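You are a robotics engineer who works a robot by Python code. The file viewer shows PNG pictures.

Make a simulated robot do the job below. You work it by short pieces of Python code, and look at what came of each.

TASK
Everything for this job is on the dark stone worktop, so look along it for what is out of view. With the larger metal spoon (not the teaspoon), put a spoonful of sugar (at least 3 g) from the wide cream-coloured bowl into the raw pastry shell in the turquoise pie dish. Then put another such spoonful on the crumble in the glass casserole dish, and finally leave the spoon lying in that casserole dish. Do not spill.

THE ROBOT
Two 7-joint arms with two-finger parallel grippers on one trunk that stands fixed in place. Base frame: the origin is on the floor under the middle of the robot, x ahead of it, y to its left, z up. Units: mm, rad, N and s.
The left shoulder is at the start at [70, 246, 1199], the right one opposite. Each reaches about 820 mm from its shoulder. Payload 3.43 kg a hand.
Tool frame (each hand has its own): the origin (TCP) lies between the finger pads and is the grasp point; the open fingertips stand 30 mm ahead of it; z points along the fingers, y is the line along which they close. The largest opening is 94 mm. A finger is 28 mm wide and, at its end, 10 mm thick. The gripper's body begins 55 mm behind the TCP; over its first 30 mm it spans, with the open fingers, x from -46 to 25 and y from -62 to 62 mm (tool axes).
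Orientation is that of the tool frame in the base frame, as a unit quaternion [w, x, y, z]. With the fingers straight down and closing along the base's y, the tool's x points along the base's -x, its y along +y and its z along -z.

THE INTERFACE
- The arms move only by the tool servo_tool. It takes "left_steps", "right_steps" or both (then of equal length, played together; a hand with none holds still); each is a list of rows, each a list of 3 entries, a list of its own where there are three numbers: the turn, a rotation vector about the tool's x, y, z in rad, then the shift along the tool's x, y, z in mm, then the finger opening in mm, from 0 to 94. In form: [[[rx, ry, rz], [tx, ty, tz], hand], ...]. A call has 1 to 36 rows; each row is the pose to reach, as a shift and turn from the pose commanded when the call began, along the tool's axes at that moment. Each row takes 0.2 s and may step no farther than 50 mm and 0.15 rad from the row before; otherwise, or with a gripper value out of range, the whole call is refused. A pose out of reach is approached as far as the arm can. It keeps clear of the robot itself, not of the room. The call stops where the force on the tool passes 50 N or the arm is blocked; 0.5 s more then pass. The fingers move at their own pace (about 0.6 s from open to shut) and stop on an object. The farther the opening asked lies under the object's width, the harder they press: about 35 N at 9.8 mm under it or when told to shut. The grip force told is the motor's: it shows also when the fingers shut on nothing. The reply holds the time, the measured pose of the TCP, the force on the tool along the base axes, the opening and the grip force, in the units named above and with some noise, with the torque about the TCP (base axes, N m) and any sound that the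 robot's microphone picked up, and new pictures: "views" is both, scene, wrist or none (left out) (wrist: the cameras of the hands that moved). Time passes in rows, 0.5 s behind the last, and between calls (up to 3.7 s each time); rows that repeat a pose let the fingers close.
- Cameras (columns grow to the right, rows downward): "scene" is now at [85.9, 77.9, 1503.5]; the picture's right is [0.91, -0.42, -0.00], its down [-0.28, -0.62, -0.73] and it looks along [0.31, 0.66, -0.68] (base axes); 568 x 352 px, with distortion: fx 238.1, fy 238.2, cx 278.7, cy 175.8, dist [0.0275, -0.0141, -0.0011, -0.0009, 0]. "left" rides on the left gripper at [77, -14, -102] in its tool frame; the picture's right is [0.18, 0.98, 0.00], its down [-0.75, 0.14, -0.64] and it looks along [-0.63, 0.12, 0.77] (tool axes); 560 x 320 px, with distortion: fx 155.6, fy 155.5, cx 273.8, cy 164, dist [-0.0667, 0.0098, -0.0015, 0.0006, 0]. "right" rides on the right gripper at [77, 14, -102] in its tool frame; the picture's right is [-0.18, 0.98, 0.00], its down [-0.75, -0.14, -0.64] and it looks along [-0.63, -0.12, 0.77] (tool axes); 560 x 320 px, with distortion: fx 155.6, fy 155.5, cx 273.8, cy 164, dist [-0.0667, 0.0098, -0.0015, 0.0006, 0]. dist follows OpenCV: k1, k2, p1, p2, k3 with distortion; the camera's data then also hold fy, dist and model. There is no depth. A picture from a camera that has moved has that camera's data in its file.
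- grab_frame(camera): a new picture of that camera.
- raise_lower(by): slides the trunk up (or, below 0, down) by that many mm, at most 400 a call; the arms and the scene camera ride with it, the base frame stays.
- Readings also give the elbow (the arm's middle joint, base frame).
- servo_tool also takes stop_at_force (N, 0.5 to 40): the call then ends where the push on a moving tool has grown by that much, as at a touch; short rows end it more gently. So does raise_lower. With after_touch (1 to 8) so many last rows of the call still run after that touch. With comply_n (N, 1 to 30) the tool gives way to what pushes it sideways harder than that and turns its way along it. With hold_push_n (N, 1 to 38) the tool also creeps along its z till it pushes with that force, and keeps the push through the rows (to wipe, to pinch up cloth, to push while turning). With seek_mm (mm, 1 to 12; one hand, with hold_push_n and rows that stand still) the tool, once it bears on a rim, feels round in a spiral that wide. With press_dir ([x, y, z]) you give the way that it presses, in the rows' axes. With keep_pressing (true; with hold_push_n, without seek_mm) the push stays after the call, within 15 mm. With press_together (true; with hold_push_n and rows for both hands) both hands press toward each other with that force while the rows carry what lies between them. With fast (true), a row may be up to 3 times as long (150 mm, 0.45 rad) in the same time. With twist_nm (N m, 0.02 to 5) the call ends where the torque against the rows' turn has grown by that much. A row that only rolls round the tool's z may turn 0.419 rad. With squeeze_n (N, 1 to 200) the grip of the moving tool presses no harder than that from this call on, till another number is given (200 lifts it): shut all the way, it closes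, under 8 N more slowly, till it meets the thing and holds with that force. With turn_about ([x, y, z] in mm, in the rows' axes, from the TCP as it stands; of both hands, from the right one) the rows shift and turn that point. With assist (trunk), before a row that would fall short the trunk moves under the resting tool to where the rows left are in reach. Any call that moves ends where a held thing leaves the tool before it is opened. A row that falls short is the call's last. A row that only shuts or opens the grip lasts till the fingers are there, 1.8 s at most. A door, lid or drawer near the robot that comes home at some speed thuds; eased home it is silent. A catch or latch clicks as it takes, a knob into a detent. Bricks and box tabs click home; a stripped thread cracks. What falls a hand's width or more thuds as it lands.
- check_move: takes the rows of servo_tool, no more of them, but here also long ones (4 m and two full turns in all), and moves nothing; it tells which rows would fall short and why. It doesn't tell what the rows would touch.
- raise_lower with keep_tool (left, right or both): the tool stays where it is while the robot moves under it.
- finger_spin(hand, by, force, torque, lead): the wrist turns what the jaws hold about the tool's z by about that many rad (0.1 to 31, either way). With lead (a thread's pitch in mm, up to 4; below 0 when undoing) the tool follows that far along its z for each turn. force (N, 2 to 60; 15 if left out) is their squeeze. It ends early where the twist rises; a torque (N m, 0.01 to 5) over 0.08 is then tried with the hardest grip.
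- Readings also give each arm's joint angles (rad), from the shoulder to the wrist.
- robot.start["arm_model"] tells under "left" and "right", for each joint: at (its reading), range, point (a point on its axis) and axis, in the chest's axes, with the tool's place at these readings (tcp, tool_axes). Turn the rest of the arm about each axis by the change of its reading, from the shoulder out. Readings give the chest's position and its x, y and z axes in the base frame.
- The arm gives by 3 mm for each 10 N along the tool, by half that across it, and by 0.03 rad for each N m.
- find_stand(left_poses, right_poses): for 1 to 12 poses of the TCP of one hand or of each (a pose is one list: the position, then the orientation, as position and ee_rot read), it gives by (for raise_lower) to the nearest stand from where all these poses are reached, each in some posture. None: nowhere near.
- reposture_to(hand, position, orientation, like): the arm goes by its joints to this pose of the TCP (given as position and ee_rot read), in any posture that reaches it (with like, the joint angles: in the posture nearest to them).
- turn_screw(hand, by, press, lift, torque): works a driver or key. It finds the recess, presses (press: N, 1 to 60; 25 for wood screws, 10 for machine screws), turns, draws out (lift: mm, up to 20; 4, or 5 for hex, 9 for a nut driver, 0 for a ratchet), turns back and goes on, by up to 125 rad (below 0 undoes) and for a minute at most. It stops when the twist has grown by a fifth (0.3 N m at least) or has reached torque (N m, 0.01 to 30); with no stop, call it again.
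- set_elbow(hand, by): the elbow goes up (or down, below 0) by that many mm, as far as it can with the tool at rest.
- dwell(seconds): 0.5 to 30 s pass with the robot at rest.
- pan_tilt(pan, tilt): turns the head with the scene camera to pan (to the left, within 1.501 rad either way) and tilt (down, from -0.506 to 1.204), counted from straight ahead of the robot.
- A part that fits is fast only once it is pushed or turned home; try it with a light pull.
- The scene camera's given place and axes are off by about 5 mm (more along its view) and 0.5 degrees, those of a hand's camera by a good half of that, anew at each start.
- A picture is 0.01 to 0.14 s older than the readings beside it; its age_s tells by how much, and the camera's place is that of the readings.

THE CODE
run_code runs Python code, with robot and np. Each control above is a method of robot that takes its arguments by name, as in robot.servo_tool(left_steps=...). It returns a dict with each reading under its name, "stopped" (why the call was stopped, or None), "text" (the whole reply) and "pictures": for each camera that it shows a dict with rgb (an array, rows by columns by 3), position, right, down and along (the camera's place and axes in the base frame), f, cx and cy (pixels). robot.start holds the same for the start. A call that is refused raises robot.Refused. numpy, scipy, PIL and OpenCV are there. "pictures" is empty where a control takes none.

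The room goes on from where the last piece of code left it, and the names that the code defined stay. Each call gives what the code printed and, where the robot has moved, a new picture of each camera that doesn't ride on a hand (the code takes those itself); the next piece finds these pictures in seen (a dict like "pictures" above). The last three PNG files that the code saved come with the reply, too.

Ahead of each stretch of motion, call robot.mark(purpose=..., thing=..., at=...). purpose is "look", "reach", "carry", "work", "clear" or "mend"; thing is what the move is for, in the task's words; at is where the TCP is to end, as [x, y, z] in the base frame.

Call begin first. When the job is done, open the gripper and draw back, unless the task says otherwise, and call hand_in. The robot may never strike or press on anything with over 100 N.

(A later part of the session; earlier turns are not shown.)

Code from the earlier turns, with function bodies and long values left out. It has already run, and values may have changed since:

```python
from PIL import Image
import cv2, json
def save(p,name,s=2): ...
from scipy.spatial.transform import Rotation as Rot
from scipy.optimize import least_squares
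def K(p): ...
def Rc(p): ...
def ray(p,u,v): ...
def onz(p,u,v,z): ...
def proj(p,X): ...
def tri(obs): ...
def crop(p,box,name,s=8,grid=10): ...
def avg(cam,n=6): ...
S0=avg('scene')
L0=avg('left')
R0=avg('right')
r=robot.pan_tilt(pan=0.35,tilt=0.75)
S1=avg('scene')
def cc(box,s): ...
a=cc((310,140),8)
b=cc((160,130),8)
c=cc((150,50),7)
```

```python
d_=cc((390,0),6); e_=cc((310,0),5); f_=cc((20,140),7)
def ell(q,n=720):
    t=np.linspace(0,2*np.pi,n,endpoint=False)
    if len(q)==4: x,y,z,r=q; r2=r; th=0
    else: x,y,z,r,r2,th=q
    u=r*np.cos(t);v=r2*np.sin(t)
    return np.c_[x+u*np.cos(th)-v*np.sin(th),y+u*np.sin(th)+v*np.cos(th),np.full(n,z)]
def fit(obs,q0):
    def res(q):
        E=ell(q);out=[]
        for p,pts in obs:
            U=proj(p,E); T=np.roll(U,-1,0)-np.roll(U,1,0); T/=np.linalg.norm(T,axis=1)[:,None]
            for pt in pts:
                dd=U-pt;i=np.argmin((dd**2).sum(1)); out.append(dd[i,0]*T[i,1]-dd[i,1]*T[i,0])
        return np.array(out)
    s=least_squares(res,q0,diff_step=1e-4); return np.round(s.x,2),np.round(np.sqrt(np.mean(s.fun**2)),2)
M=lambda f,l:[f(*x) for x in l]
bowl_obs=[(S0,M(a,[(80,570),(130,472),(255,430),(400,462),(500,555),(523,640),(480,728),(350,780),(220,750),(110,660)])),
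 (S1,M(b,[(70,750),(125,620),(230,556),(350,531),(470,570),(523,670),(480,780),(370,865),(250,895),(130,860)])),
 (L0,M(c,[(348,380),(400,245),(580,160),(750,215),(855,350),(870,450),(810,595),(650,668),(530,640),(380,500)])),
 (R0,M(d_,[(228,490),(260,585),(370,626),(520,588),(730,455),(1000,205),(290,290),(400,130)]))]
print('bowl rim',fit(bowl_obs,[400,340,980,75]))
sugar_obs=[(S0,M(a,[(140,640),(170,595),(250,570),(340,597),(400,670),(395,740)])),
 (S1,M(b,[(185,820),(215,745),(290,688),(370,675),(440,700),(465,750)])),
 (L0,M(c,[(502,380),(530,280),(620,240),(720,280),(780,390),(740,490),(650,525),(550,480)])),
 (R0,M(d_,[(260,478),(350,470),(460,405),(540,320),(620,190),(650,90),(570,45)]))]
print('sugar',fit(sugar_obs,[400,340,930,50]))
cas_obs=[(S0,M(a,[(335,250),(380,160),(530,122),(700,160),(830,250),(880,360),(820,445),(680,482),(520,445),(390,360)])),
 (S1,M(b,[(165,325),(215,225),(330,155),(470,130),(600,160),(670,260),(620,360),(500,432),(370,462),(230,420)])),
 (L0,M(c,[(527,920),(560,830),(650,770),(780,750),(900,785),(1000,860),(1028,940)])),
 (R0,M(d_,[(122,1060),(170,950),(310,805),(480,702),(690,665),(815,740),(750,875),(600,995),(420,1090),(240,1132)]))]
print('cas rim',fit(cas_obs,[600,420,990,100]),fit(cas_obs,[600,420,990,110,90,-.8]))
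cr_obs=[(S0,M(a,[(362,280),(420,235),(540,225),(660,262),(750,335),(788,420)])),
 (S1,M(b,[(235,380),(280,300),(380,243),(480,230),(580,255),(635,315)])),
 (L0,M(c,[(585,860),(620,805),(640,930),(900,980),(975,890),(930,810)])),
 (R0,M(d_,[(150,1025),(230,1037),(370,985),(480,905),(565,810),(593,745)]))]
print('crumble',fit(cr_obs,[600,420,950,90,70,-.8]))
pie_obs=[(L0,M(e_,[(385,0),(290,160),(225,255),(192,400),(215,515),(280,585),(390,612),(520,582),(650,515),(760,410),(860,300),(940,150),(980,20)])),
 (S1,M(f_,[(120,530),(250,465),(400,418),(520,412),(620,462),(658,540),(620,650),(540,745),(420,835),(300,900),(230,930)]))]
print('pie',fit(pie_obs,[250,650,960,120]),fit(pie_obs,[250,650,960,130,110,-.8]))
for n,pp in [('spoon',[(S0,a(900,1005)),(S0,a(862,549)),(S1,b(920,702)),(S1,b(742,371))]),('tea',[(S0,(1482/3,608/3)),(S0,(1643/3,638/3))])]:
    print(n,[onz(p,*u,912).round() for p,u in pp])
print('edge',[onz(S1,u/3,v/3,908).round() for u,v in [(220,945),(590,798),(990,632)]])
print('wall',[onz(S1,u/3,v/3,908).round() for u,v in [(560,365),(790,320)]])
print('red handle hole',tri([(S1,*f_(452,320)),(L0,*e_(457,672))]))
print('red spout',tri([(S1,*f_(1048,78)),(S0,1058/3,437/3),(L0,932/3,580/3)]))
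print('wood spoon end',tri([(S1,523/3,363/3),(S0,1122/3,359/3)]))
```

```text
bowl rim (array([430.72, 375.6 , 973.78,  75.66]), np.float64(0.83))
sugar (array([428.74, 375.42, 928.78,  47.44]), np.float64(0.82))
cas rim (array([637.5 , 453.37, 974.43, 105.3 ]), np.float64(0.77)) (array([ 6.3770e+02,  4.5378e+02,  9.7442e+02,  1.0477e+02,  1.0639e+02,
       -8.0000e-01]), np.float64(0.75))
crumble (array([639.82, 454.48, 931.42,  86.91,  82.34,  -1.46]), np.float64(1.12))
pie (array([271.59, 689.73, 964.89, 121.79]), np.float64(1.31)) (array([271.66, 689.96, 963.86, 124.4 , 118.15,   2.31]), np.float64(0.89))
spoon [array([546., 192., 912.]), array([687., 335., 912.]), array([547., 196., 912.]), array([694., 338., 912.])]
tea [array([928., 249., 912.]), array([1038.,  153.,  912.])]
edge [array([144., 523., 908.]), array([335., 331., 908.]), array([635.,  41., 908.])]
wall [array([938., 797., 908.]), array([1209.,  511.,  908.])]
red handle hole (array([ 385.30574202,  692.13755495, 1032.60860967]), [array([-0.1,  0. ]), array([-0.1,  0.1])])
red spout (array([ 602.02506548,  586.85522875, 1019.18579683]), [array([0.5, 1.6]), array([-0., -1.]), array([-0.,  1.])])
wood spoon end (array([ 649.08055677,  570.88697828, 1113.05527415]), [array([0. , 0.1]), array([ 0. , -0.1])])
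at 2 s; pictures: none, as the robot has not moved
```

```python
def ortho(p,x0,x1,y0,y1,z,res=1.0):
    xs=np.arange(x0,x1,res);ys=np.arange(y1,y0,-res)
    X,Y=np.meshgrid(xs,ys);U=proj(p,np.c_[X.ravel(),Y.ravel(),np.full(X.size,z)]).astype(np.float32)
    return cv2.remap(np.asarray(p['rgb']).astype(np.uint8),U[:,0].reshape(X.shape),U[:,1].reshape(X.shape),cv2.INTER_CUBIC)
def ncc(A,B,s=1.5):
    f=lambda A:(lambda g:cv2.GaussianBlur(g,(0,0),s)-cv2.GaussianBlur(g,(0,0),8))(A.astype(np.float32).mean(2))
    A=f(A);B=f(B);A-=A.mean();B-=B.mean();return (A*B).sum()/np.sqrt((A*A).sum()*(B*B).sum())
for nm,(p,q) in {'S1R0':(S1,R0),'S0R0':(S0,R0),'S0S1':(S0,S1)}.items():
    best=[]
    for z in np.arange(890,925,1.):
        best.append((ncc(ortho(p,480,570,250,320,z,2),ortho(q,480,570,250,320,z,2),.7),z))
    print(nm,max(best))
Image.fromarray(np.hstack([ortho(S0,500,740,140,380,912,.4),ortho(S1,500,740,140,380,912,.4)])).save('a.png')
AM=robot.start['arm_model']
def fk(side,q,chest=np.array([-0.6,1.1,1199.8])):
    m=AM[side];R=np.eye(3);t=np.zeros(3);pts=[]
    for i in range(7):
        ax=np.array(m['axis'][i]);ax/=np.linalg.norm(ax);pt=np.array(m['point'][i])
        pts.append(R@pt+t+chest)
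        Ri=Rot.from_rotvec(ax*(q[i]-m['at'][i])).as_matrix();ti=pt-Ri@pt
        t=R@ti+t;R=R@Ri
    return R@np.array(m['tcp'])+t+chest,R@np.array(m['tool_axes']).T,np.array(pts)
def ik(side,p,R,q0,w=1.0,chest=np.array([-0.6,1.1,1199.8])):
    rg=np.array(AM[side]['range']);q0=np.clip(q0,rg[:,0]+.021,rg[:,1]-.021)
    def res(q):
        P,Q,_=fk(side,q,chest);return np.r_[P-p,300*Rot.from_matrix(Q@R.T).as_rotvec(),w*(q-q0)]
    s=least_squares(res,q0,bounds=(rg[:,0]+.02,rg[:,1]-.02));return s.x,np.linalg.norm(s.fun[:6])
def Rtool(head,lean,roll=0):
    # camera side (tool x) toward the heading; fingers lean forward by lean (deg)
    h=np.radians(head);l=np.radians(lean);f=np.array([np.cos(h),np.sin(h),0]);u=np.array([0,0,1.])
    z=f*np.sin(l)-u*np.cos(l);x=f*np.cos(l)+u*np.sin(l);return np.c_[x,np.cross(z,x),z]
def quat(R):
    q=Rot.from_matrix(R).as_quat();return [float(q[3]),float(q[0]),float(q[1]),float(q[2])]
def Rq(q): return Rot.from_quat([q[1],q[2],q[3],q[0]]).as_matrix()
np.set_printoptions(suppress=True,precision=2,linewidth=160)
def hv(h): return np.array([np.cos(np.radians(h)),np.sin(np.radians(h)),0])
def track(side,poses,q,n=8,chest=np.array([-0.6,1.1,1199.8])):
    p0,R0_,_=fk(side,q,chest)
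    for nm,p,R in poses:
        worst=0
        for s in np.linspace(0,1,n+1)[1:]:
            Rs=Rot.from_rotvec(s*Rot.from_matrix(R@R0_.T).as_rotvec()).as_matrix()@R0_
            q,e=ik(side,p0+(p-p0)*s,Rs,q,chest=chest);worst=max(worst,e)
        pts=fk(side,q,chest)[2];print(nm,q,'err',round(worst,1),'elbow',pts[3].round(),'wrist',pts[5].round());p0,R0_=p,R
    return q
qL=np.array(AM['left']['at'])
B=np.array([430,375.5,0]);PIE=np.array([272,690,0]);CAS=np.array([638,454,0]);Z=np.array([0,0,1.])
for hb,hp,hc in [(95,105,65),(-45,0,20)]:
    print(hb)
    track('left',[('grasp',np.array([565,213,940.]),Rtool(45,45)),('lift',np.array([565,213,1050.]),Rtool(45,45)),('dip',B-110*hv(hb)+1050*Z,Rtool(hb,-5)),('lev',B-140*hv(hb)+1030*Z,Rtool(hb,45)),('pie',PIE-140*hv(hp)+1020*Z,Rtool(hp,45)),('pour',PIE-100*hv(hp)+1070*Z,Rtool(hp,-10)),('lev',B-140*hv(hb)+1030*Z,Rtool(hb,45)),('cas',CAS-140*hv(hc)+1030*Z,Rtool(hc,45))],qL)
```

```text
S1R0 (np.float32(0.25219053), np.float64(909.0))
S0R0 (np.float32(0.67622054), np.float64(906.0))
S0S1 (np.float32(0.78075737), np.float64(904.0))
95
grasp [ 2.3  -0.38  0.11  1.78 -1.21 -0.65 -0.55] err 0.0 elbow [ 288.  136. 1356.] wrist [ 470.  118. 1074.]
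lift [ 2.58 -0.2   0.24  1.86 -1.02 -0.81 -0.83] err 0.0 elbow [ 243.  182. 1424.] wrist [ 470.  118. 1184.]
dip [ 2.8   0.5   0.14  2.07 -0.32 -0.99 -0.84] err 0.0 elbow [ 182.  383. 1431.] wrist [ 438.  282. 1239.]
lev [ 2.59 -0.32  0.24  1.9  -0.28 -1.29 -0.34] err 0.0 elbow [ 237.  150. 1417.] wrist [ 454.  102. 1164.]
pie [ 2.63  0.07 -0.58  2.23 -1.08 -0.66 -0.53] err 0.0 elbow [ 232.  285. 1438.] wrist [ 343.  425. 1154.]
pour [ 2.95  0.44 -0.97  1.78  0.38 -1.19 -2.04] err 0.0 elbow [ 134.  393. 1443.] wrist [ 289.  625. 1257.]
lev [ 2.6  -0.38  0.2   1.9  -0.22 -1.25 -0.4 ] err 0.0 elbow [ 231.  134. 1414.] wrist [ 454.  102. 1164.]
cas [ 2.43 -0.15  0.    1.71 -0.83 -0.86 -0.85] err 0.0 elbow [ 279.  203. 1396.] wrist [ 522.  205. 1164.]
-45
grasp [ 2.3  -0.38  0.11  1.78 -1.21 -0.65 -0.55] err 0.0 elbow [ 288.  136. 1356.] wrist [ 470.  118. 1074.]
lift [ 2.58 -0.2   0.24  1.86 -1.02 -0.81 -0.83] err 0.0 elbow [ 243.  182. 1424.] wrist [ 470.  118. 1184.]
dip [ 2.64  1.86  0.75  2.13 -0.63 -2.61 -2.49] err 0.0 elbow [  58.  530. 1134.] wrist [ 364.  442. 1239.]
lev [ 2.88  2.55  1.02  2.06 -0.6  -2.53 -2.98] err 21.9 elbow [ 25. 431. 978.] wrist [ 248.  576. 1183.]
pie [ 2.89  2.55  1.73  1.62 -0.75 -2.84 -2.94] err 43.1 elbow [ 10. 434. 985.] wrist [   1.  716. 1166.]
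pour [ 1.94  2.15  1.58  1.66 -0.58 -2.83 -2.43] err 15.9 elbow [ -56.  506. 1153.] wrist [ 205.  690. 1257.]
lev [ 2.88  2.55  1.02  2.06 -0.6  -2.53 -2.98] err 21.9 elbow [ 25. 431. 978.] wrist [ 248.  576. 1183.]
cas [ 2.95  1.65  0.11  2.22 -2.   -1.37 -1.61] err 24.4 elbow [  94.  536. 1174.] wrist [ 380.  360. 1164.]
at 2 s; pictures: a.png
```

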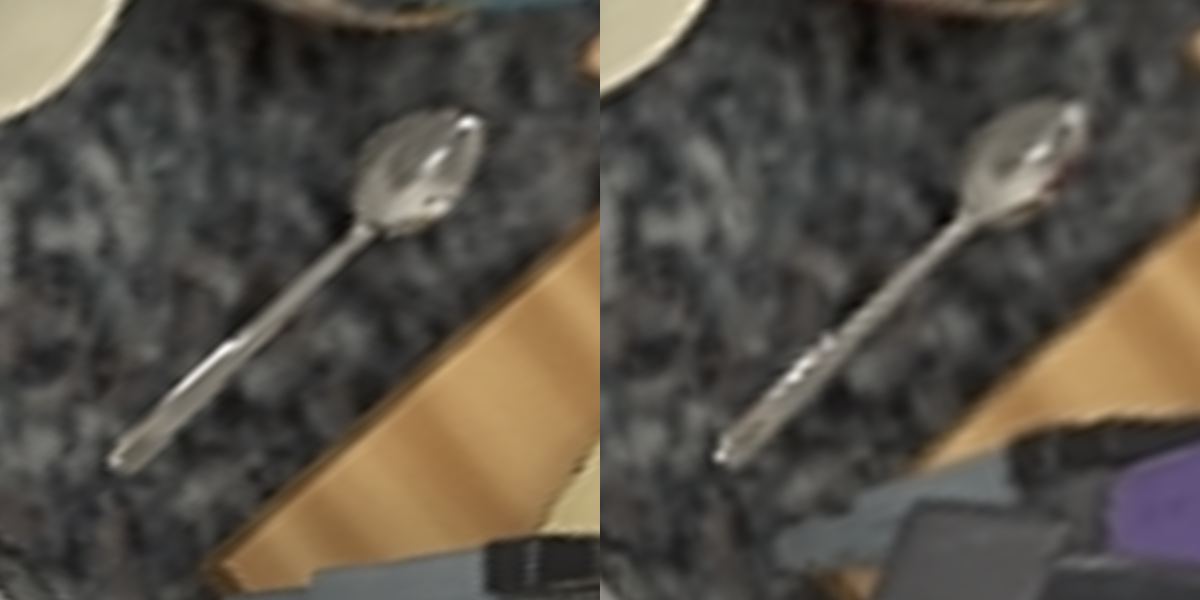

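```python
ZT=906.
last=robot.grab_frame(camera='scene')
print(last.keys())
CMD={'left':(np.array(r['left_position'],float),Rq(r['left_ee_rot'])),'right':(np.array(r['right_position'],float),Rq(r['right_ee_rot']))}
GR={'left':94.,'right':94.}
def slerp(Ra,Rb,s): return Rot.from_rotvec(s*Rot.from_matrix(Rb@Ra.T).as_rotvec()).as_matrix()@Ra
def ease(n):
    t=np.linspace(0,1,n+1)[1:];return .5-.5*np.cos(np.pi*t)
def rows(side,poses):
    p0,R0_=CMD[side];return [[Rot.from_matrix(R0_.T@R).as_rotvec().tolist(),(R0_.T@(p-p0)).tolist(),float(g)] for p,R,g in poses]
def steps(side,poses):
    ps=[CMD[side]]+[(p,R) for p,R,g in poses]
    return max(np.linalg.norm(b[0]-a[0]) for a,b in zip(ps,ps[1:])),max(Rot.from_matrix(b[1]@a[1].T).magnitude() for a,b in zip(ps,ps[1:]))
def line(side,p,R,g,n,frm=None):
    p0,R0_=frm or CMD[side];return [(p0+(p-p0)*s,slerp(R0_,R,s),g) for s in ease(n)]
def meas(r,side='left'): return np.array(r[side+'_position'],float),Rq(r[side+'_ee_rot'])
def go(left=None,right=None,**kw):
    global last
    arg={}
    if left: arg['left_steps']=rows('left',left)
    if right: arg['right_steps']=rows('right',right)
    last=r=robot.servo_tool(**arg,**kw)
    for s,ps in (('left',left),('right',right)):
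        if ps:
            m=meas(r,s);GR[s]=ps[-1][2]
            CMD[s]=m if r['stopped'] else (ps[-1][0].copy(),ps[-1][1].copy())
            print(s,'pos',m[0],'err',m[0]-ps[-1][0],'rot err deg',np.degrees(Rot.from_matrix(m[1]@ps[-1][1].T).as_rotvec()),'F',r[s+'_wrist_force'],'T',r[s+'_ft_torque'],'w',r[s+'_gripper_width'],r[s+'_finger_force'],'\n q',r[s+'_joint angles'],'elbow',r[s+'_elbow'])
    print('t',r['time_s'],'stopped',r['stopped'],'chest',r['chest position'],[l for l in r['text'].split('\n') if not l.startswith(('left_','right_','time_s','trunk','chest','head'))])
    return r
def chk(left=None,right=None):
    arg={}
    if left: arg['left_steps']=rows('left',left);print('L steps',steps('left',left),len(left))
    if right: arg['right_steps']=rows('right',right);print('R steps',steps('right',right),len(right))
    print(robot.check_move(**arg)['text'])
def campose(p,R,side='left'):
    ref,rp={'left':(L0,(np.array([368.7,441.8,1186.2]),Rq([0,0,1,-.001]))),'right':(R0,(np.array([448.4,64.3,1127.6]),Rq([0,0,1,0])))}[side]
    D=R@rp[1].T;q={k:v for k,v in ref.items() if k!='rgb'}
    q['position']=p+D@(ref['position']-rp[0])
    for k in('right','down','along'):q[k]=D@ref[k]
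    return q
END=np.array([546.5,194.5,ZT]);H0=44.5
pg=END+27*hv(H0)+33*Z
print('tip px',proj(campose(pg,Rtool(H0,45)),[END+203*hv(H0)+12*Z,END+140*hv(H0)+12*Z]))
pre=pg+75*Z
n=28
pL,RL=CMD['left']
Lp=[(pL+(pre-pL)*np.array([s,s,s**1.6]),Rtool(180+(H0-180)*s,45*s),94+(44-94)*s) for s in ease(n)]
pR=np.array([590,-130,1128.]);RR=Rtool(180+35,0)
Rp=line('right',pR,RR,94,12);Rp+= [Rp[-1]]*(n-12)
print('spoon in right cam',proj(campose(pR,RR,'right'),[END,END+203*hv(H0),B+950*Z,CAS+950*Z]))
chk(Lp,Rp)
```

```text
dict_keys(['stopped', 'text', 'taken', 'pictures'])
tip px [[291.79   6.11]
 [285.37  54.01]]
spoon in right cam [[403.79 133.24]
 [393.04 186.25]
 [513.2  131.68]
 [439.21 196.02]]
L steps (np.float64(19.979498806259837), 0.1394935494166402) 28
R steps (np.float64(31.102565823920227), 0.07905177881836707) 28
right hand would fall short: row 7, 8, 9, 10, 11, 12, 13, 14, 15, 16, 17, 18, 19, 20, 21, 22, 23, 24, 25, 26, 27, 28 (row 7: joint 7 at its end (1 is at the shoulder); short by 23.0 mm and 0.07 rad; another posture of the arm reaches the last pose; with assist the robot looks for a place from which the rows are in reach)
at 2 s; pictures: scene
```

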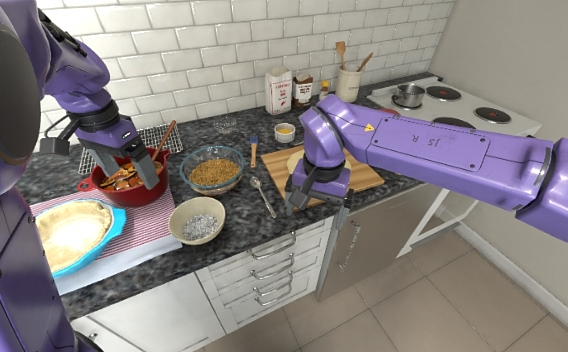

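```python
for pR,yaw in [(np.array([590,-120,1128.]),0),(np.array([610,-110,1110.]),0),(np.array([590,-120,1128.]),8)]:
    RR=Rtool(180+yaw,0)
    Rp=line('right',pR,RR,94,12);Rp+= [Rp[-1]]*(n-12)
    print('spoon in right cam',proj(campose(pR,RR,'right'),[END,END+203*hv(H0),B+950*Z,CAS+950*Z]))
    chk(Lp,Rp)
```

```text
spoon in right cam [[  454.35    30.04]
 [  486.     102.61]
 [ 4699.57 -2816.7 ]
 [  670.34    50.09]]
L steps (np.float64(19.979498806259837), 0.1394935494166402) 28
R steps (np.float64(30.066586384578642), 1.5848095757158822e-17) 28
every row is in reach
spoon in right cam [[   466.09     13.24]
 [   497.17     96.41]
 [ 16134.65 -10907.16]
 [   761.54     18.75]]
L steps (np.float64(19.979498806259837), 0.1394935494166402) 28
R steps (np.float64(30.83369193790615), 1.5848095757158822e-17) 28
right hand would fall short: row 12 (row 12: joint 7 at its end (1 is at the shoulder); short by 3.0 mm and 0.0 rad; another posture of the arm reaches the last pose; with assist the robot looks for a place from which the rows are in reach)
spoon in right cam [[ 443.59   60.32]
 [ 461.4   129.22]
 [1293.1  -376.17]
 [ 563.22  112.2 ]]
L steps (np.float64(19.979498806259837), 0.1394935494166402) 28
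R steps (np.float64(30.066586384578642), 0.018068978015626774) 28
right hand would fall short: row 10, 11, 12, 13, 14, 15, 16, 17, 18, 19, 20, 21, 22, 23, 24, 25, 26, 27, 28 (row 10: joint 7 at its end (1 is at the shoulder); short by 16.0 mm and 0.017 rad; another posture of the arm reaches the last pose; with assist the robot looks for a place from which the rows are in reach)
at 2 s; pictures: scene
```

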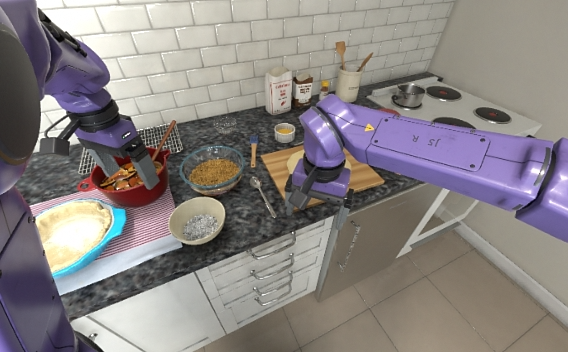

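```python
qR=np.array(AM['right']['at'])
for pR,rx,ry,yaw in [([600,-80,1128.],30,0,0),([600,-80,1128.],35,10,0),([620,-70,1128.],40,0,0),([620,-70,1128.],40,0,15),([640,-60,1128.],45,0,20),([640,-60,1128.],50,0,10)]:
    pR=np.array(pR);RR=Rot.from_euler('xyz',[rx,ry,yaw],degrees=True).as_matrix()@Rtool(180,0)
    cp=campose(pR,RR,'right')
    print(rx,ry,yaw,cp['position'],proj(cp,[END,END+203*hv(H0),B+950*Z,CAS+950*Z,PIE+960*Z]).round().tolist())
    track('right',[('park',pR,RR)],qR)
    Rp=line('right',pR,RR,94,12);Rp+= [Rp[-1]]*(n-12)
    chk(Lp,Rp)
```

```text
30 0 0 [ 522.1  -118.83 1221.86] [[326.0, 41.0], [359.0, 90.0], [409.0, -47.0], [400.0, 63.0], [708.0, -407.0]]
park [ 1.82  0.53  1.45  1.24  1.71  1.57 -2.94] err 0.0 elbow [ 326. -367. 1261.] wrist [ 600. -175. 1293.]
L steps (np.float64(19.979498806259837), 0.1394935494166402) 28
R steps (np.float64(27.076096826322296), 0.06775866755860037) 28
every row is in reach
35 10 0 [ 538.93 -126.86 1230.28] [[311.0, 63.0], [349.0, 103.0], [368.0, -10.0], [383.0, 74.0], [450.0, -114.0]]
park [ 1.64  0.49  1.7   1.11  1.57  1.79 -2.98] err 5.4 elbow [ 337. -356. 1223.] wrist [ 622. -188. 1281.]
L steps (np.float64(19.979498806259837), 0.1394935494166402) 28
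R steps (np.float64(27.076096826322296), 0.0821179049122145) 28
every row is in reach
40 0 0 [ 542.1  -124.54 1213.69] [[294.0, 37.0], [330.0, 85.0], [360.0, -43.0], [364.0, 58.0], [465.0, -181.0]]
park [ 1.58  0.51  1.78  1.16  1.57  1.6  -2.98] err 3.2 elbow [ 335. -363. 1209.] wrist [ 617. -191. 1274.]
L steps (np.float64(19.979498806259837), 0.1394935494166402) 28
R steps (np.float64(28.19119248289334), 0.09034489007813386) 28
every row is in reach
40 0 15 [ 558.87 -142.84 1213.69] [[300.0, 70.0], [324.0, 119.0], [361.0, 26.0], [356.0, 102.0], [415.0, -11.0]]
park [ 1.58  0.55  1.78  1.3   1.57  1.59 -2.98] err 64.6 elbow [ 331. -373. 1208.] wrist [ 592. -173. 1275.]
L steps (np.float64(19.979498806259837), 0.1394935494166402) 28
R steps (np.float64(28.19119248289334), 0.09624424240182397) 28
right hand would fall short: row 8, 9, 10, 11, 12, 13, 14, 15, 16, 17, 18, 19, 20, 21, 22, 23, 24, 25, 26, 27, 28 (row 8: joint 7 at its end (1 is at the shoulder); short by 11.0 mm and 0.035 rad; another posture of the arm reaches the last pose; with assist the robot looks for a place from which the rows are in reach)
45 0 20 [ 587.94 -144.72 1208.61] [[287.0, 73.0], [310.0, 124.0], [343.0, 37.0], [339.0, 110.0], [388.0, 13.0]]
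park [ 1.52  0.52  1.86  1.28  1.57  1.57 -2.98] err 96.1 elbow [ 335. -364. 1194.] wrist [ 596. -167. 1267.]
L steps (np.float64(19.979498806259837), 0.1394935494166402) 28
R steps (np.float64(29.54857817888442), 0.11074582956154774) 28
right hand would fall short: row 7, 8, 9, 10, 11, 12, 13, 14, 15, 16, 17, 18, 19, 20, 21, 22, 23, 24, 25, 26, 27, 28 (row 7: joint 7 at its end (1 is at the shoulder); short by 9.0 mm and 0.035 rad; another posture of the arm reaches the last pose; with assist the robot looks for a place from which the rows are in reach)
50 0 10 [ 575.19 -141.08 1202.92] [[271.0, 55.0], [302.0, 105.0], [325.0, 4.0], [330.0, 84.0], [371.0, -35.0]]
park [ 1.44  0.51  1.96  1.21  1.57  1.56 -2.98] err 56.9 elbow [ 335. -362. 1177.] wrist [ 612. -190. 1255.]
L steps (np.float64(19.979498806259837), 0.1394935494166402) 28
R steps (np.float64(29.54857817888442), 0.11502506246141393) 28
right hand would fall short: row 8, 9, 10, 11, 12, 13, 14, 15, 16, 17, 18, 19, 20, 21, 22, 23, 24, 25, 26, 27, 28 (row 8: joint 7 at its end (1 is at the shoulder); short by 5.0 mm and 0.017 rad; another posture of the arm reaches the last pose; with assist the robot looks for a place from which the rows are in reach)
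at 2 s; pictures: scene
```

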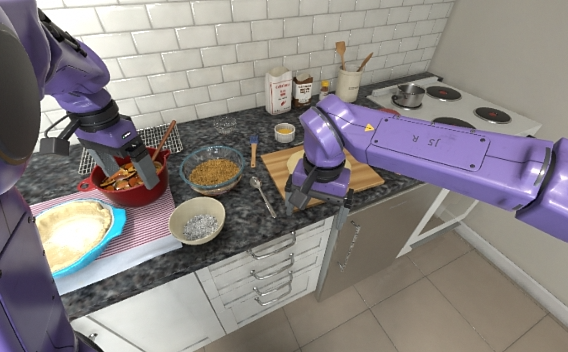

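```python
for pR,rx,ry,yaw in [([580,-90,1128.],30,20,0),([590,-80,1128.],30,25,0),([570,-90,1128.],25,25,0),([590,-80,1128.],30,30,-5),([590,-80,1110.],35,25,0)]:
    pR=np.array(pR);RR=Rot.from_euler('xyz',[rx,ry,yaw],degrees=True).as_matrix()@Rtool(180,0)
    cp=campose(pR,RR,'right')
    print(rx,ry,yaw,cp['position'],proj(cp,[END,END+203*hv(H0),B+950*Z,CAS+950*Z,PIE+960*Z]).round().tolist())
    track('right',[('park',pR,RR)],qR)
    Rp=line('right',pR,RR,94,12);Rp+= [Rp[-1]]*(n-12)
    chk(Lp,Rp)
```

```text
30 20 0 [ 538.9  -128.83 1242.84] [[329.0, 86.0], [371.0, 120.0], [381.0, 16.0], [405.0, 91.0], [451.0, -70.0]]
park [ 1.69  0.48  1.63  1.1   1.57  1.97 -2.98] err 13.3 elbow [ 338. -353. 1233.] wrist [ 623. -183. 1282.]
L steps (np.float64(19.979498806259837), 0.1394935494166402) 28
R steps (np.float64(26.23420533609065), 0.08114714844042924) 28
right hand would fall short: row 11, 12, 13, 14, 15, 16, 17, 20, 21, 22, 23, 24, 25, 26, 27, 28 (row 11: joint 7 at its end (1 is at the shoulder); short by 10.0 mm and 0.035 rad; another posture of the arm reaches the last pose; with assist the robot looks for a place from which the rows are in reach)
30 25 0 [ 559.07 -118.83 1245.99] [[326.0, 91.0], [373.0, 124.0], [375.0, 23.0], [405.0, 93.0], [433.0, -54.0]]
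park [ 1.67  0.41  1.63  1.    1.57  2.03 -2.98] err 24.2 elbow [ 345. -335. 1230.] wrist [ 636. -174. 1277.]
L steps (np.float64(19.979498806259837), 0.1394935494166402) 28
R steps (np.float64(26.1536484994996), 0.08778490616599356) 28
right hand would fall short: row 10, 11, 12, 13, 14, 15, 16, 17, 18, 19, 20, 21, 22, 23, 24, 25, 26, 27, 28 (row 10: joint 7 at its end (1 is at the shoulder); short by 14.0 mm and 0.052 rad; another posture of the arm reaches the last pose; with assist the robot looks for a place from which the rows are in reach)
25 25 0 [ 540.34 -120.5  1248.73] [[343.0, 97.0], [390.0, 132.0], [399.0, 27.0], [427.0, 101.0], [476.0, -64.0]]
park [ 1.73  0.45  1.56  1.09  1.57  2.06 -2.98] err 21.5 elbow [ 339. -345. 1242.] wrist [ 622. -169. 1284.]
L steps (np.float64(19.979498806259837), 0.1394935494166402) 28
R steps (np.float64(25.41319676691509), 0.0795349748507503) 28
right hand would fall short: row 10, 11, 12, 13, 14, 15, 16, 17, 18, 19, 20, 21, 22, 23, 24, 25, 26, 27, 28 (row 10: joint 7 at its end (1 is at the shoulder); short by 12.0 mm and 0.035 rad; another posture of the arm reaches the last pose; with assist the robot looks for a place from which the rows are in reach)
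30 30 -5 [ 566.16 -116.89 1248.23] [[323.0, 90.0], [375.0, 118.0], [363.0, 18.0], [404.0, 83.0], [411.0, -60.0]]
park [ 1.66  0.37  1.64  0.89  1.57  2.11 -2.98] err 13.3 elbow [ 349. -322. 1227.] wrist [ 650. -181. 1271.]
L steps (np.float64(19.979498806259837), 0.1394935494166402) 28
R steps (np.float64(26.1536484994996), 0.09797507984811256) 28
right hand would fall short: row 11, 12, 13, 14, 15, 16, 17, 18, 19, 20, 21, 22, 23, 24, 25, 26, 27, 28 (row 11: joint 7 at its end (1 is at the shoulder); short by 11.0 mm and 0.035 rad; another posture of the arm reaches the last pose; with assist the robot looks for a place from which the rows are in reach)
35 25 0 [ 557.48 -126.86 1224.6 ] [[319.0, 89.0], [365.0, 122.0], [362.0, 21.0], [394.0, 90.0], [409.0, -47.0]]
park [ 1.59  0.44  1.72  1.01  1.57  1.99 -2.98] err 16.4 elbow [ 344. -341. 1209.] wrist [ 640. -187. 1252.]
L steps (np.float64(19.979498806259837), 0.1394935494166402) 28
R steps (np.float64(26.25258361969199), 0.09663055437090172) 28
right hand would fall short: row 10, 11, 12, 13, 14, 15, 16, 17, 18, 19, 20, 21, 22, 23, 24, 25, 26, 27, 28 (row 10: joint 7 at its end (1 is at the shoulder); short by 5.0 mm and 0.017 rad; another posture of the arm reaches the last pose; with assist the robot looks for a place from which the rows are in reach)
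at 2 s; pictures: scene
```

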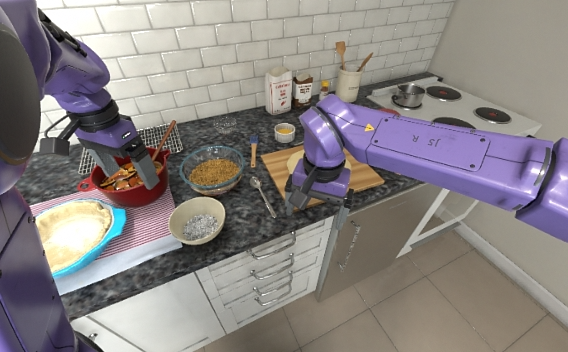

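```python
for pR,rx,ry,yaw in [([610,-50,1128.],35,20,0),([600,-50,1128.],30,20,0),([620,-50,1110.],40,20,0)]:
    pR=np.array(pR);RR=Rot.from_euler('xyz',[rx,ry,yaw],degrees=True).as_matrix()@Rtool(180,0)
    cp=campose(pR,RR,'right')
    print(rx,ry,yaw,cp['position'],proj(cp,[END,END+203*hv(H0),B+950*Z,CAS+950*Z,PIE+960*Z]).round().tolist())
    track('right',[('park',pR,RR)],qR)
    Rp=line('right',pR,RR,94,12);Rp+= [Rp[-1]]*(n-12)
    chk(Lp,Rp)
```

```text
35 20 0 [ 567.62  -96.86 1239.33] [[302.0, 79.0], [349.0, 115.0], [351.0, 8.0], [380.0, 83.0], [408.0, -68.0]]
park [ 1.63  0.34  1.71  0.91  1.57  1.93 -2.98] err 18.0 elbow [ 351. -313. 1222.] wrist [ 645. -158. 1274.]
L steps (np.float64(19.979498806259837), 0.1394935494166402) 28
R steps (np.float64(25.607512374963274), 0.09069594702638599) 28
right hand would fall short: row 10, 11, 12, 13, 14, 15, 16, 17, 18, 19, 20, 21, 22, 23, 24, 25, 26, 27, 28 (row 10: joint 7 at its end (1 is at the shoulder); short by 8.0 mm and 0.035 rad; another posture of the arm reaches the last pose; with assist the robot looks for a place from which the rows are in reach)
30 20 0 [ 558.9   -88.83 1242.84] [[315.0, 82.0], [362.0, 119.0], [370.0, 9.0], [398.0, 87.0], [445.0, -82.0]]
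park [ 1.69  0.33  1.63  0.94  1.57  1.96 -2.98] err 17.9 elbow [ 351. -311. 1234.] wrist [ 638. -145. 1282.]
L steps (np.float64(19.979498806259837), 0.1394935494166402) 28
R steps (np.float64(24.5620364712599), 0.08114714844042924) 28
right hand would fall short: row 10, 11, 12, 13, 14, 15, 16, 17, 18, 19, 20, 21, 22, 23, 24, 25, 26, 27, 28 (row 10: joint 7 at its end (1 is at the shoulder); short by 8.0 mm and 0.017 rad; another posture of the arm reaches the last pose; with assist the robot looks for a place from which the rows are in reach)
40 20 0 [ 576.11 -104.54 1217.17] [[294.0, 75.0], [341.0, 110.0], [338.0, 3.0], [369.0, 79.0], [386.0, -66.0]]
park [ 1.55  0.34  1.79  0.9   1.57  1.87 -2.98] err 18.3 elbow [ 352. -316. 1201.] wrist [ 651. -171. 1248.]
L steps (np.float64(19.979498806259837), 0.1394935494166402) 28
R steps (np.float64(26.771812158149118), 0.10059336368028224) 28
right hand would fall short: row 10, 11, 12, 13, 14, 15, 16, 17, 18, 19, 20, 21, 22, 23, 24, 25, 26, 27, 28 (row 10: joint 7 at its end (1 is at the shoulder); short by 7.0 mm and 0.035 rad; another posture of the arm reaches the last pose; with assist the robot looks for a place from which the rows are in reach)
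at 2 s; pictures: scene
```

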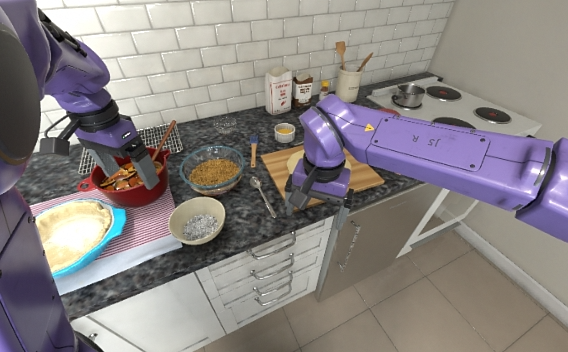

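```python
for pR,rx,ry,yaw in [([540,-120,1128.],28,15,0),([520,-130,1128.],28,12,0),([500,-130,1128.],28,10,0)]:
    pR=np.array(pR);RR=Rot.from_euler('xyz',[rx,ry,yaw],degrees=True).as_matrix()@Rtool(180,0)
    cp=campose(pR,RR,'right')
    print(rx,ry,yaw,cp['position'],proj(cp,[END,END+203*hv(H0),B+950*Z,CAS+950*Z,PIE+960*Z]).round().tolist())
    track('right',[('park',pR,RR)],qR)
    Rp=line('right',pR,RR,94,12);Rp+= [Rp[-1]]*(n-12)
    chk(Lp,Rp)
```

```text
28 15 0 [ 489.38 -155.53 1240.08] [[344.0, 90.0], [380.0, 124.0], [402.0, 22.0], [416.0, 97.0], [491.0, -81.0]]
park [ 1.87  0.66  1.39  1.36  1.77  1.8  -2.96] err 0.0 elbow [ 307. -399. 1267.] wrist [ 583. -209. 1290.]
L steps (np.float64(19.979498806259837), 0.1394935494166402) 28
R steps (np.float64(26.62201425206495), 0.07158439946244248) 28
every row is in reach
28 12 0 [ 463.59 -165.53 1237.27] [[347.0, 93.0], [379.0, 125.0], [407.0, 26.0], [415.0, 99.0], [502.0, -81.0]]
park [ 1.88  0.76  1.4   1.52  1.76  1.73 -2.9 ] err 0.0 elbow [ 290. -424. 1266.] wrist [ 555. -219. 1292.]
L steps (np.float64(19.979498806259837), 0.1394935494166402) 28
R steps (np.float64(26.78507031148437), 0.06869779245613201) 28
every row is in reach
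28 10 0 [ 439.81 -165.53 1235.24] [[347.0, 97.0], [377.0, 128.0], [407.0, 32.0], [413.0, 104.0], [504.0, -75.0]]
park [ 1.9   0.83  1.41  1.64  1.75  1.67 -2.83] err 0.0 elbow [ 277. -439. 1265.] wrist [ 529. -219. 1293.]
L steps (np.float64(19.979498806259837), 0.1394935494166402) 28
R steps (np.float64(26.003380856280376), 0.06707769159322977) 28
every row is in reach
at 2 s; pictures: scene
```

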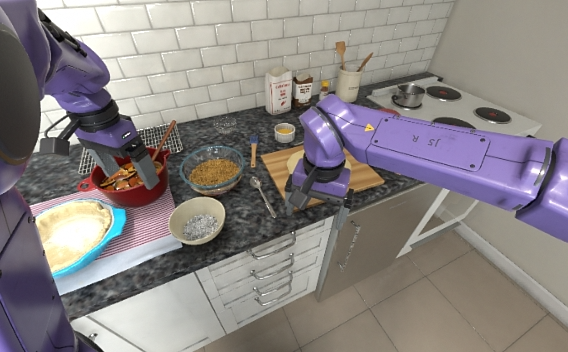

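```python
pR=np.array([540,-120,1128.]);RR=Rot.from_euler('xyz',[28,15,0],degrees=True).as_matrix()@Rtool(180,0)
Rp=line('right',pR,RR,94,15)
robot.mark(purpose='reach',thing='larger metal spoon',at=pre.tolist())
r=go(Lp[:15],Rp)
S2=avg('scene');L2=avg('left');R2=avg('right');M2=meas(r)
if not r['stopped']:
    r=go(Lp[15:])
S3=avg('scene');L3=avg('left');R3=avg('right');M3=meas(r)
save(L2,'a.png',3);save(R2,'b.png',3);save(L3,'c.png',3)
```

```text
left pos [ 478.5  314.6 1119.4] err [ 0.15 -0.18  0.52] rot err deg [ 0.   -0.01 -0.36] F [0.4, 0.8, -0.2] T [-0.02, -0.02, -0.02] w 66.0 0.1 
 q [2.749, -0.187, -0.098, 1.785, 0.113, -1.281, -0.867] elbow [203.0, 193.7, 1452.8]
right pos [ 539.8 -119.5 1126.8] err [-0.2  0.5 -1.2] rot err deg [-0.1  -0.06 -0.05] F [-0.1, -0.3, 0.1] T [-0.02, 0.0, 0.0] w 93.9 0.1 
 q [1.866, 0.656, 1.388, 1.363, 1.77, 1.798, -2.957] elbow [308.9, -398.2, 1267.8]
t 5.2 stopped None chest [-0.9, 1.2, 1199.4] ["left joints allow a turn about the tool's z of: [3.665, -0.349]", "right joints allow a turn about the tool's z of: [6.283, 0.0]"]
left pos [ 565.5  211.2 1013.5] err [-0.26 -2.22 -0.5 ] rot err deg [-0.12  0.13 -0.13] F [-0.6, 0.4, -0.3] T [-0.02, 0.03, -0.01] w 45.0 0.2 
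 q [2.487, -0.19, 0.246, 1.857, -1.155, -0.808, -0.698] elbow [264.3, 183.7, 1406.7]
t 8.4 stopped None chest [-0.5, 0.8, 1199.4] ["left joints allow a turn about the tool's z of: [2.443, -0.349]"]
at 8 s; pictures: scene, a.png, b.png, c.png
```

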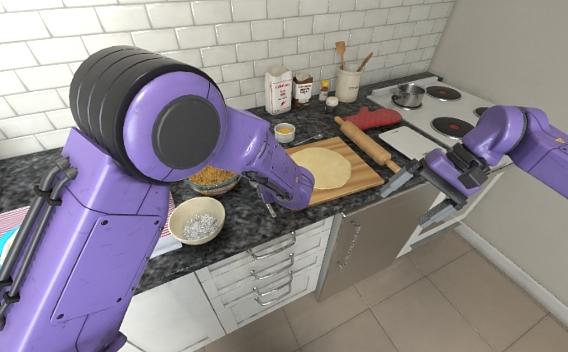

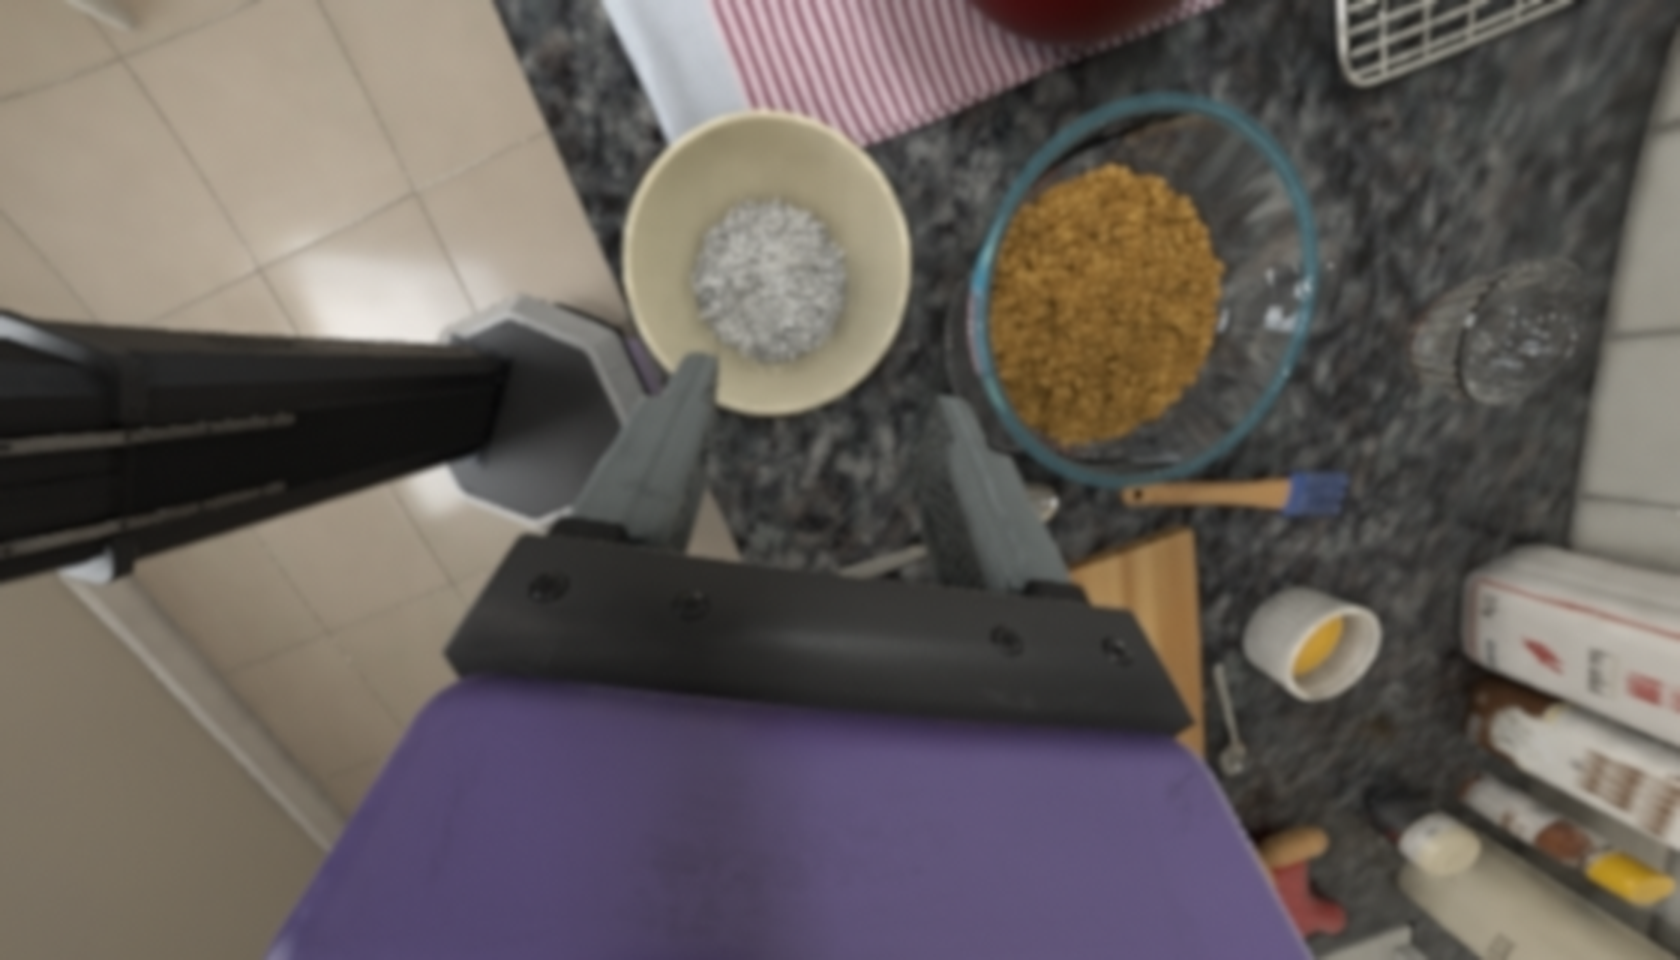

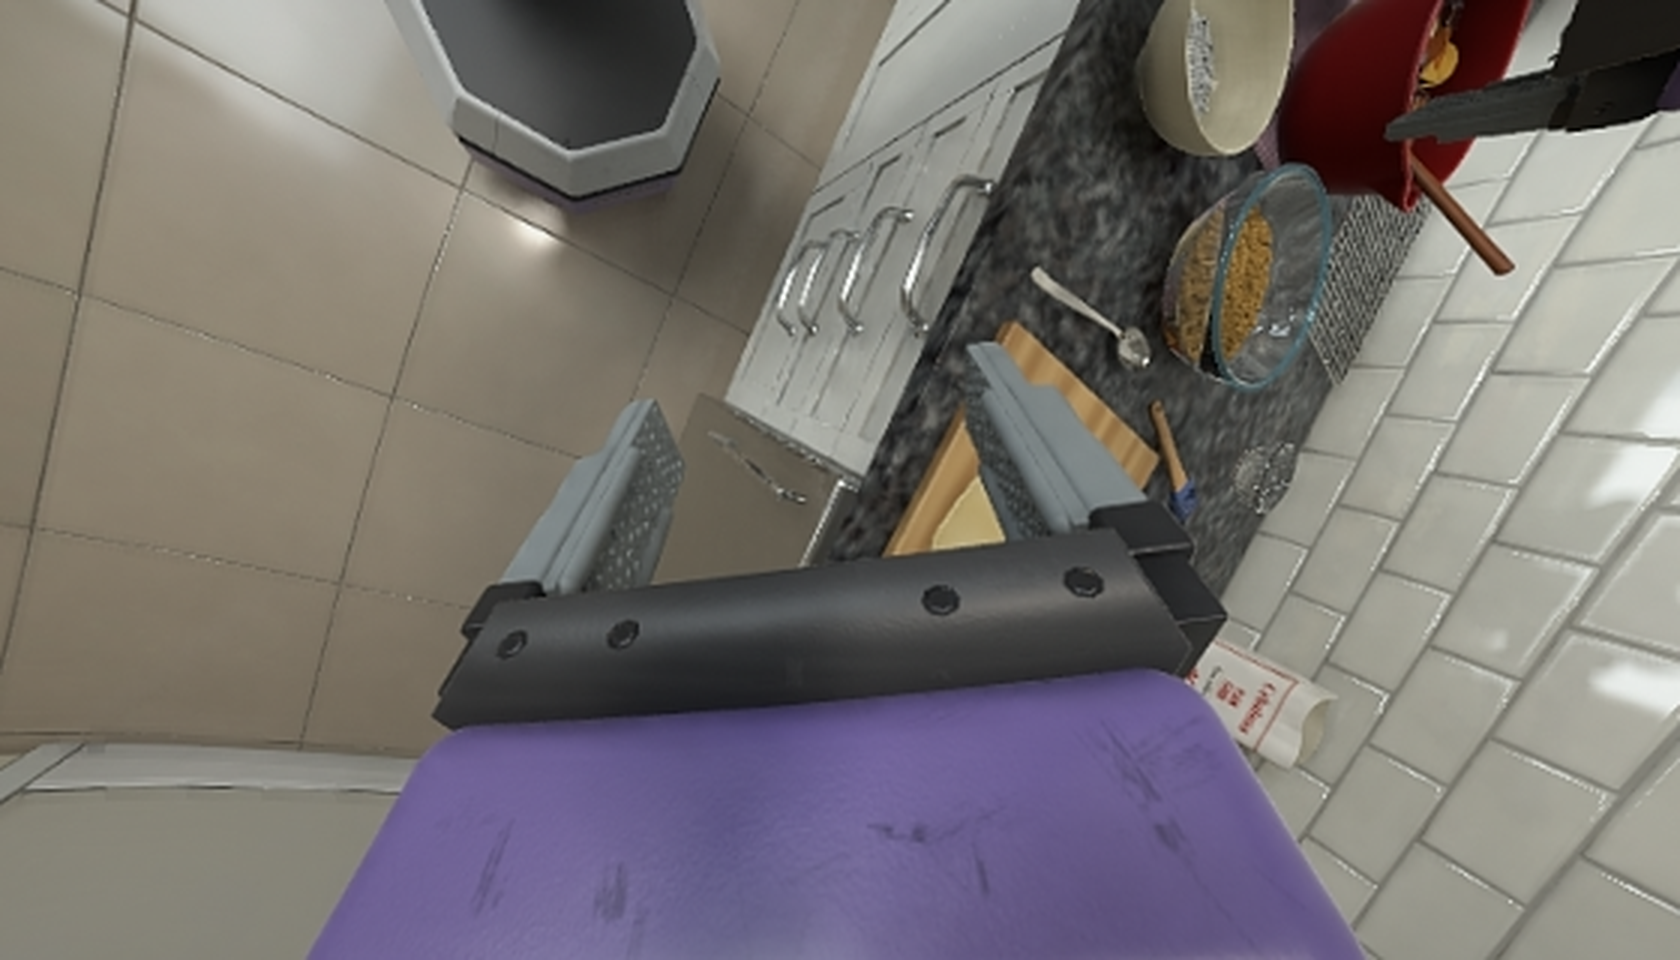

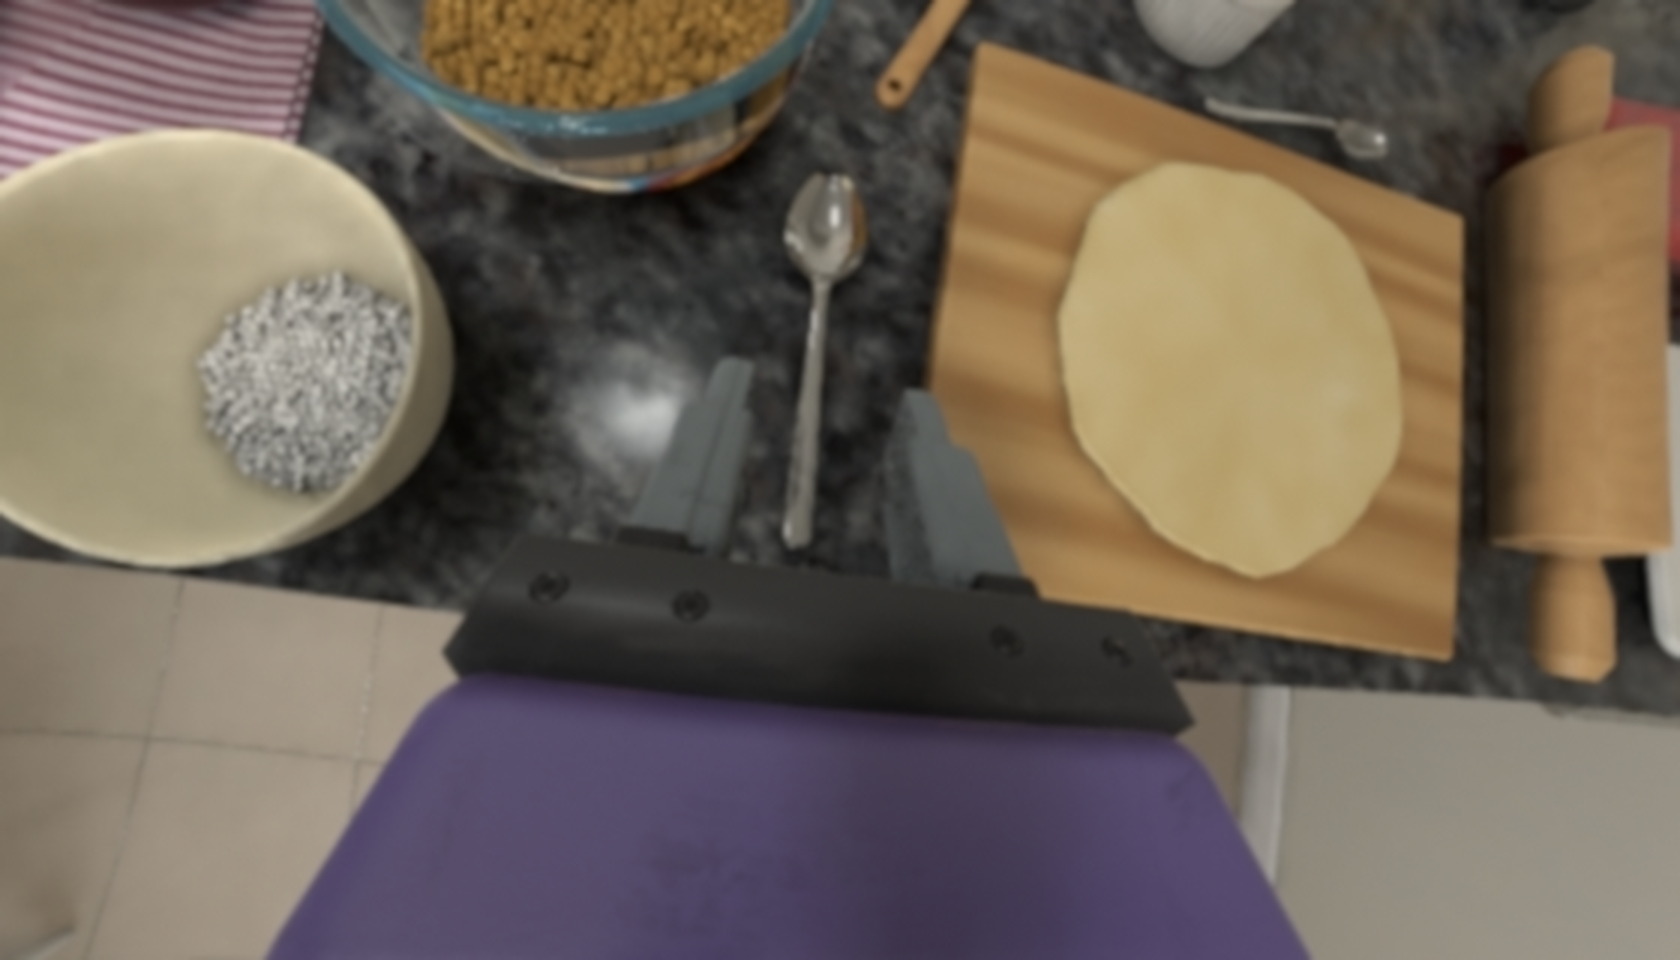

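```python
def orthoH(p,o,h,s0,s1,t0,t1,z,res):
    S,T=np.meshgrid(np.arange(s0,s1,res),np.arange(t1,t0,-res))
    X=o[None,:2]+S.ravel()[:,None]*hv(h)[:2]+T.ravel()[:,None]*hv(h+90)[:2]
    U=proj(p,np.c_[X,np.full(len(X),z)]).astype(np.float32)
    return cv2.remap(np.asarray(p['rgb']).astype(np.uint8),U[:,0].reshape(S.shape),U[:,1].reshape(S.shape),cv2.INTER_CUBIC)
ims=[]
for p in (L3,R2,S0,L2):
    im=orthoH(p,END,H0,-20,240,-30,45,ZT,.2).copy()
    for s in range(0,240,20): cv2.line(im,(int((s+20)*5),0),(int((s+20)*5),12),(255,255,0)); cv2.circle(im,(int((s+20)*5),225),1,(255,0,0),-1)
    ims.append(im)
Image.fromarray(np.vstack(ims)).save('a.png')
for nm,(p,q) in {'L2L3':(L2,L3),'L3R2':(L3,R2),'L3S0':(L3,S0),'L3R0':(L3,R0),'R0R2':(R0,R2),'L2S0':(L2,S0)}.items():
    best=[]
    for z in np.arange(890,925,.5):
        best.append((ncc(ortho(p,510,570,270,340,z,2),ortho(q,510,570,270,340,z,2),.7),z))
    print(nm,max(best))
Image.fromarray(np.vstack([np.hstack([ortho(p,350,750,150,550,ZT,.8) for p in row]) for row in ((L3,L2,L0),(S0,R0,R2))])).save('b.png')
crop(R3,(320,0,460,140),'c.png',8)
```

```text
L2L3 (np.float32(0.5261173), np.float64(914.0))
L3R2 (np.float32(0.4441041), np.float64(898.0))
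L3S0 (np.float32(0.40017647), np.float64(905.0))
L3R0 (np.float32(0.41229105), np.float64(898.0))
R0R2 (np.float32(0.8044975), np.float64(908.5))
L2S0 (np.float32(0.88885134), np.float64(902.0))
at 8 s; pictures: a.png, b.png, c.png
```

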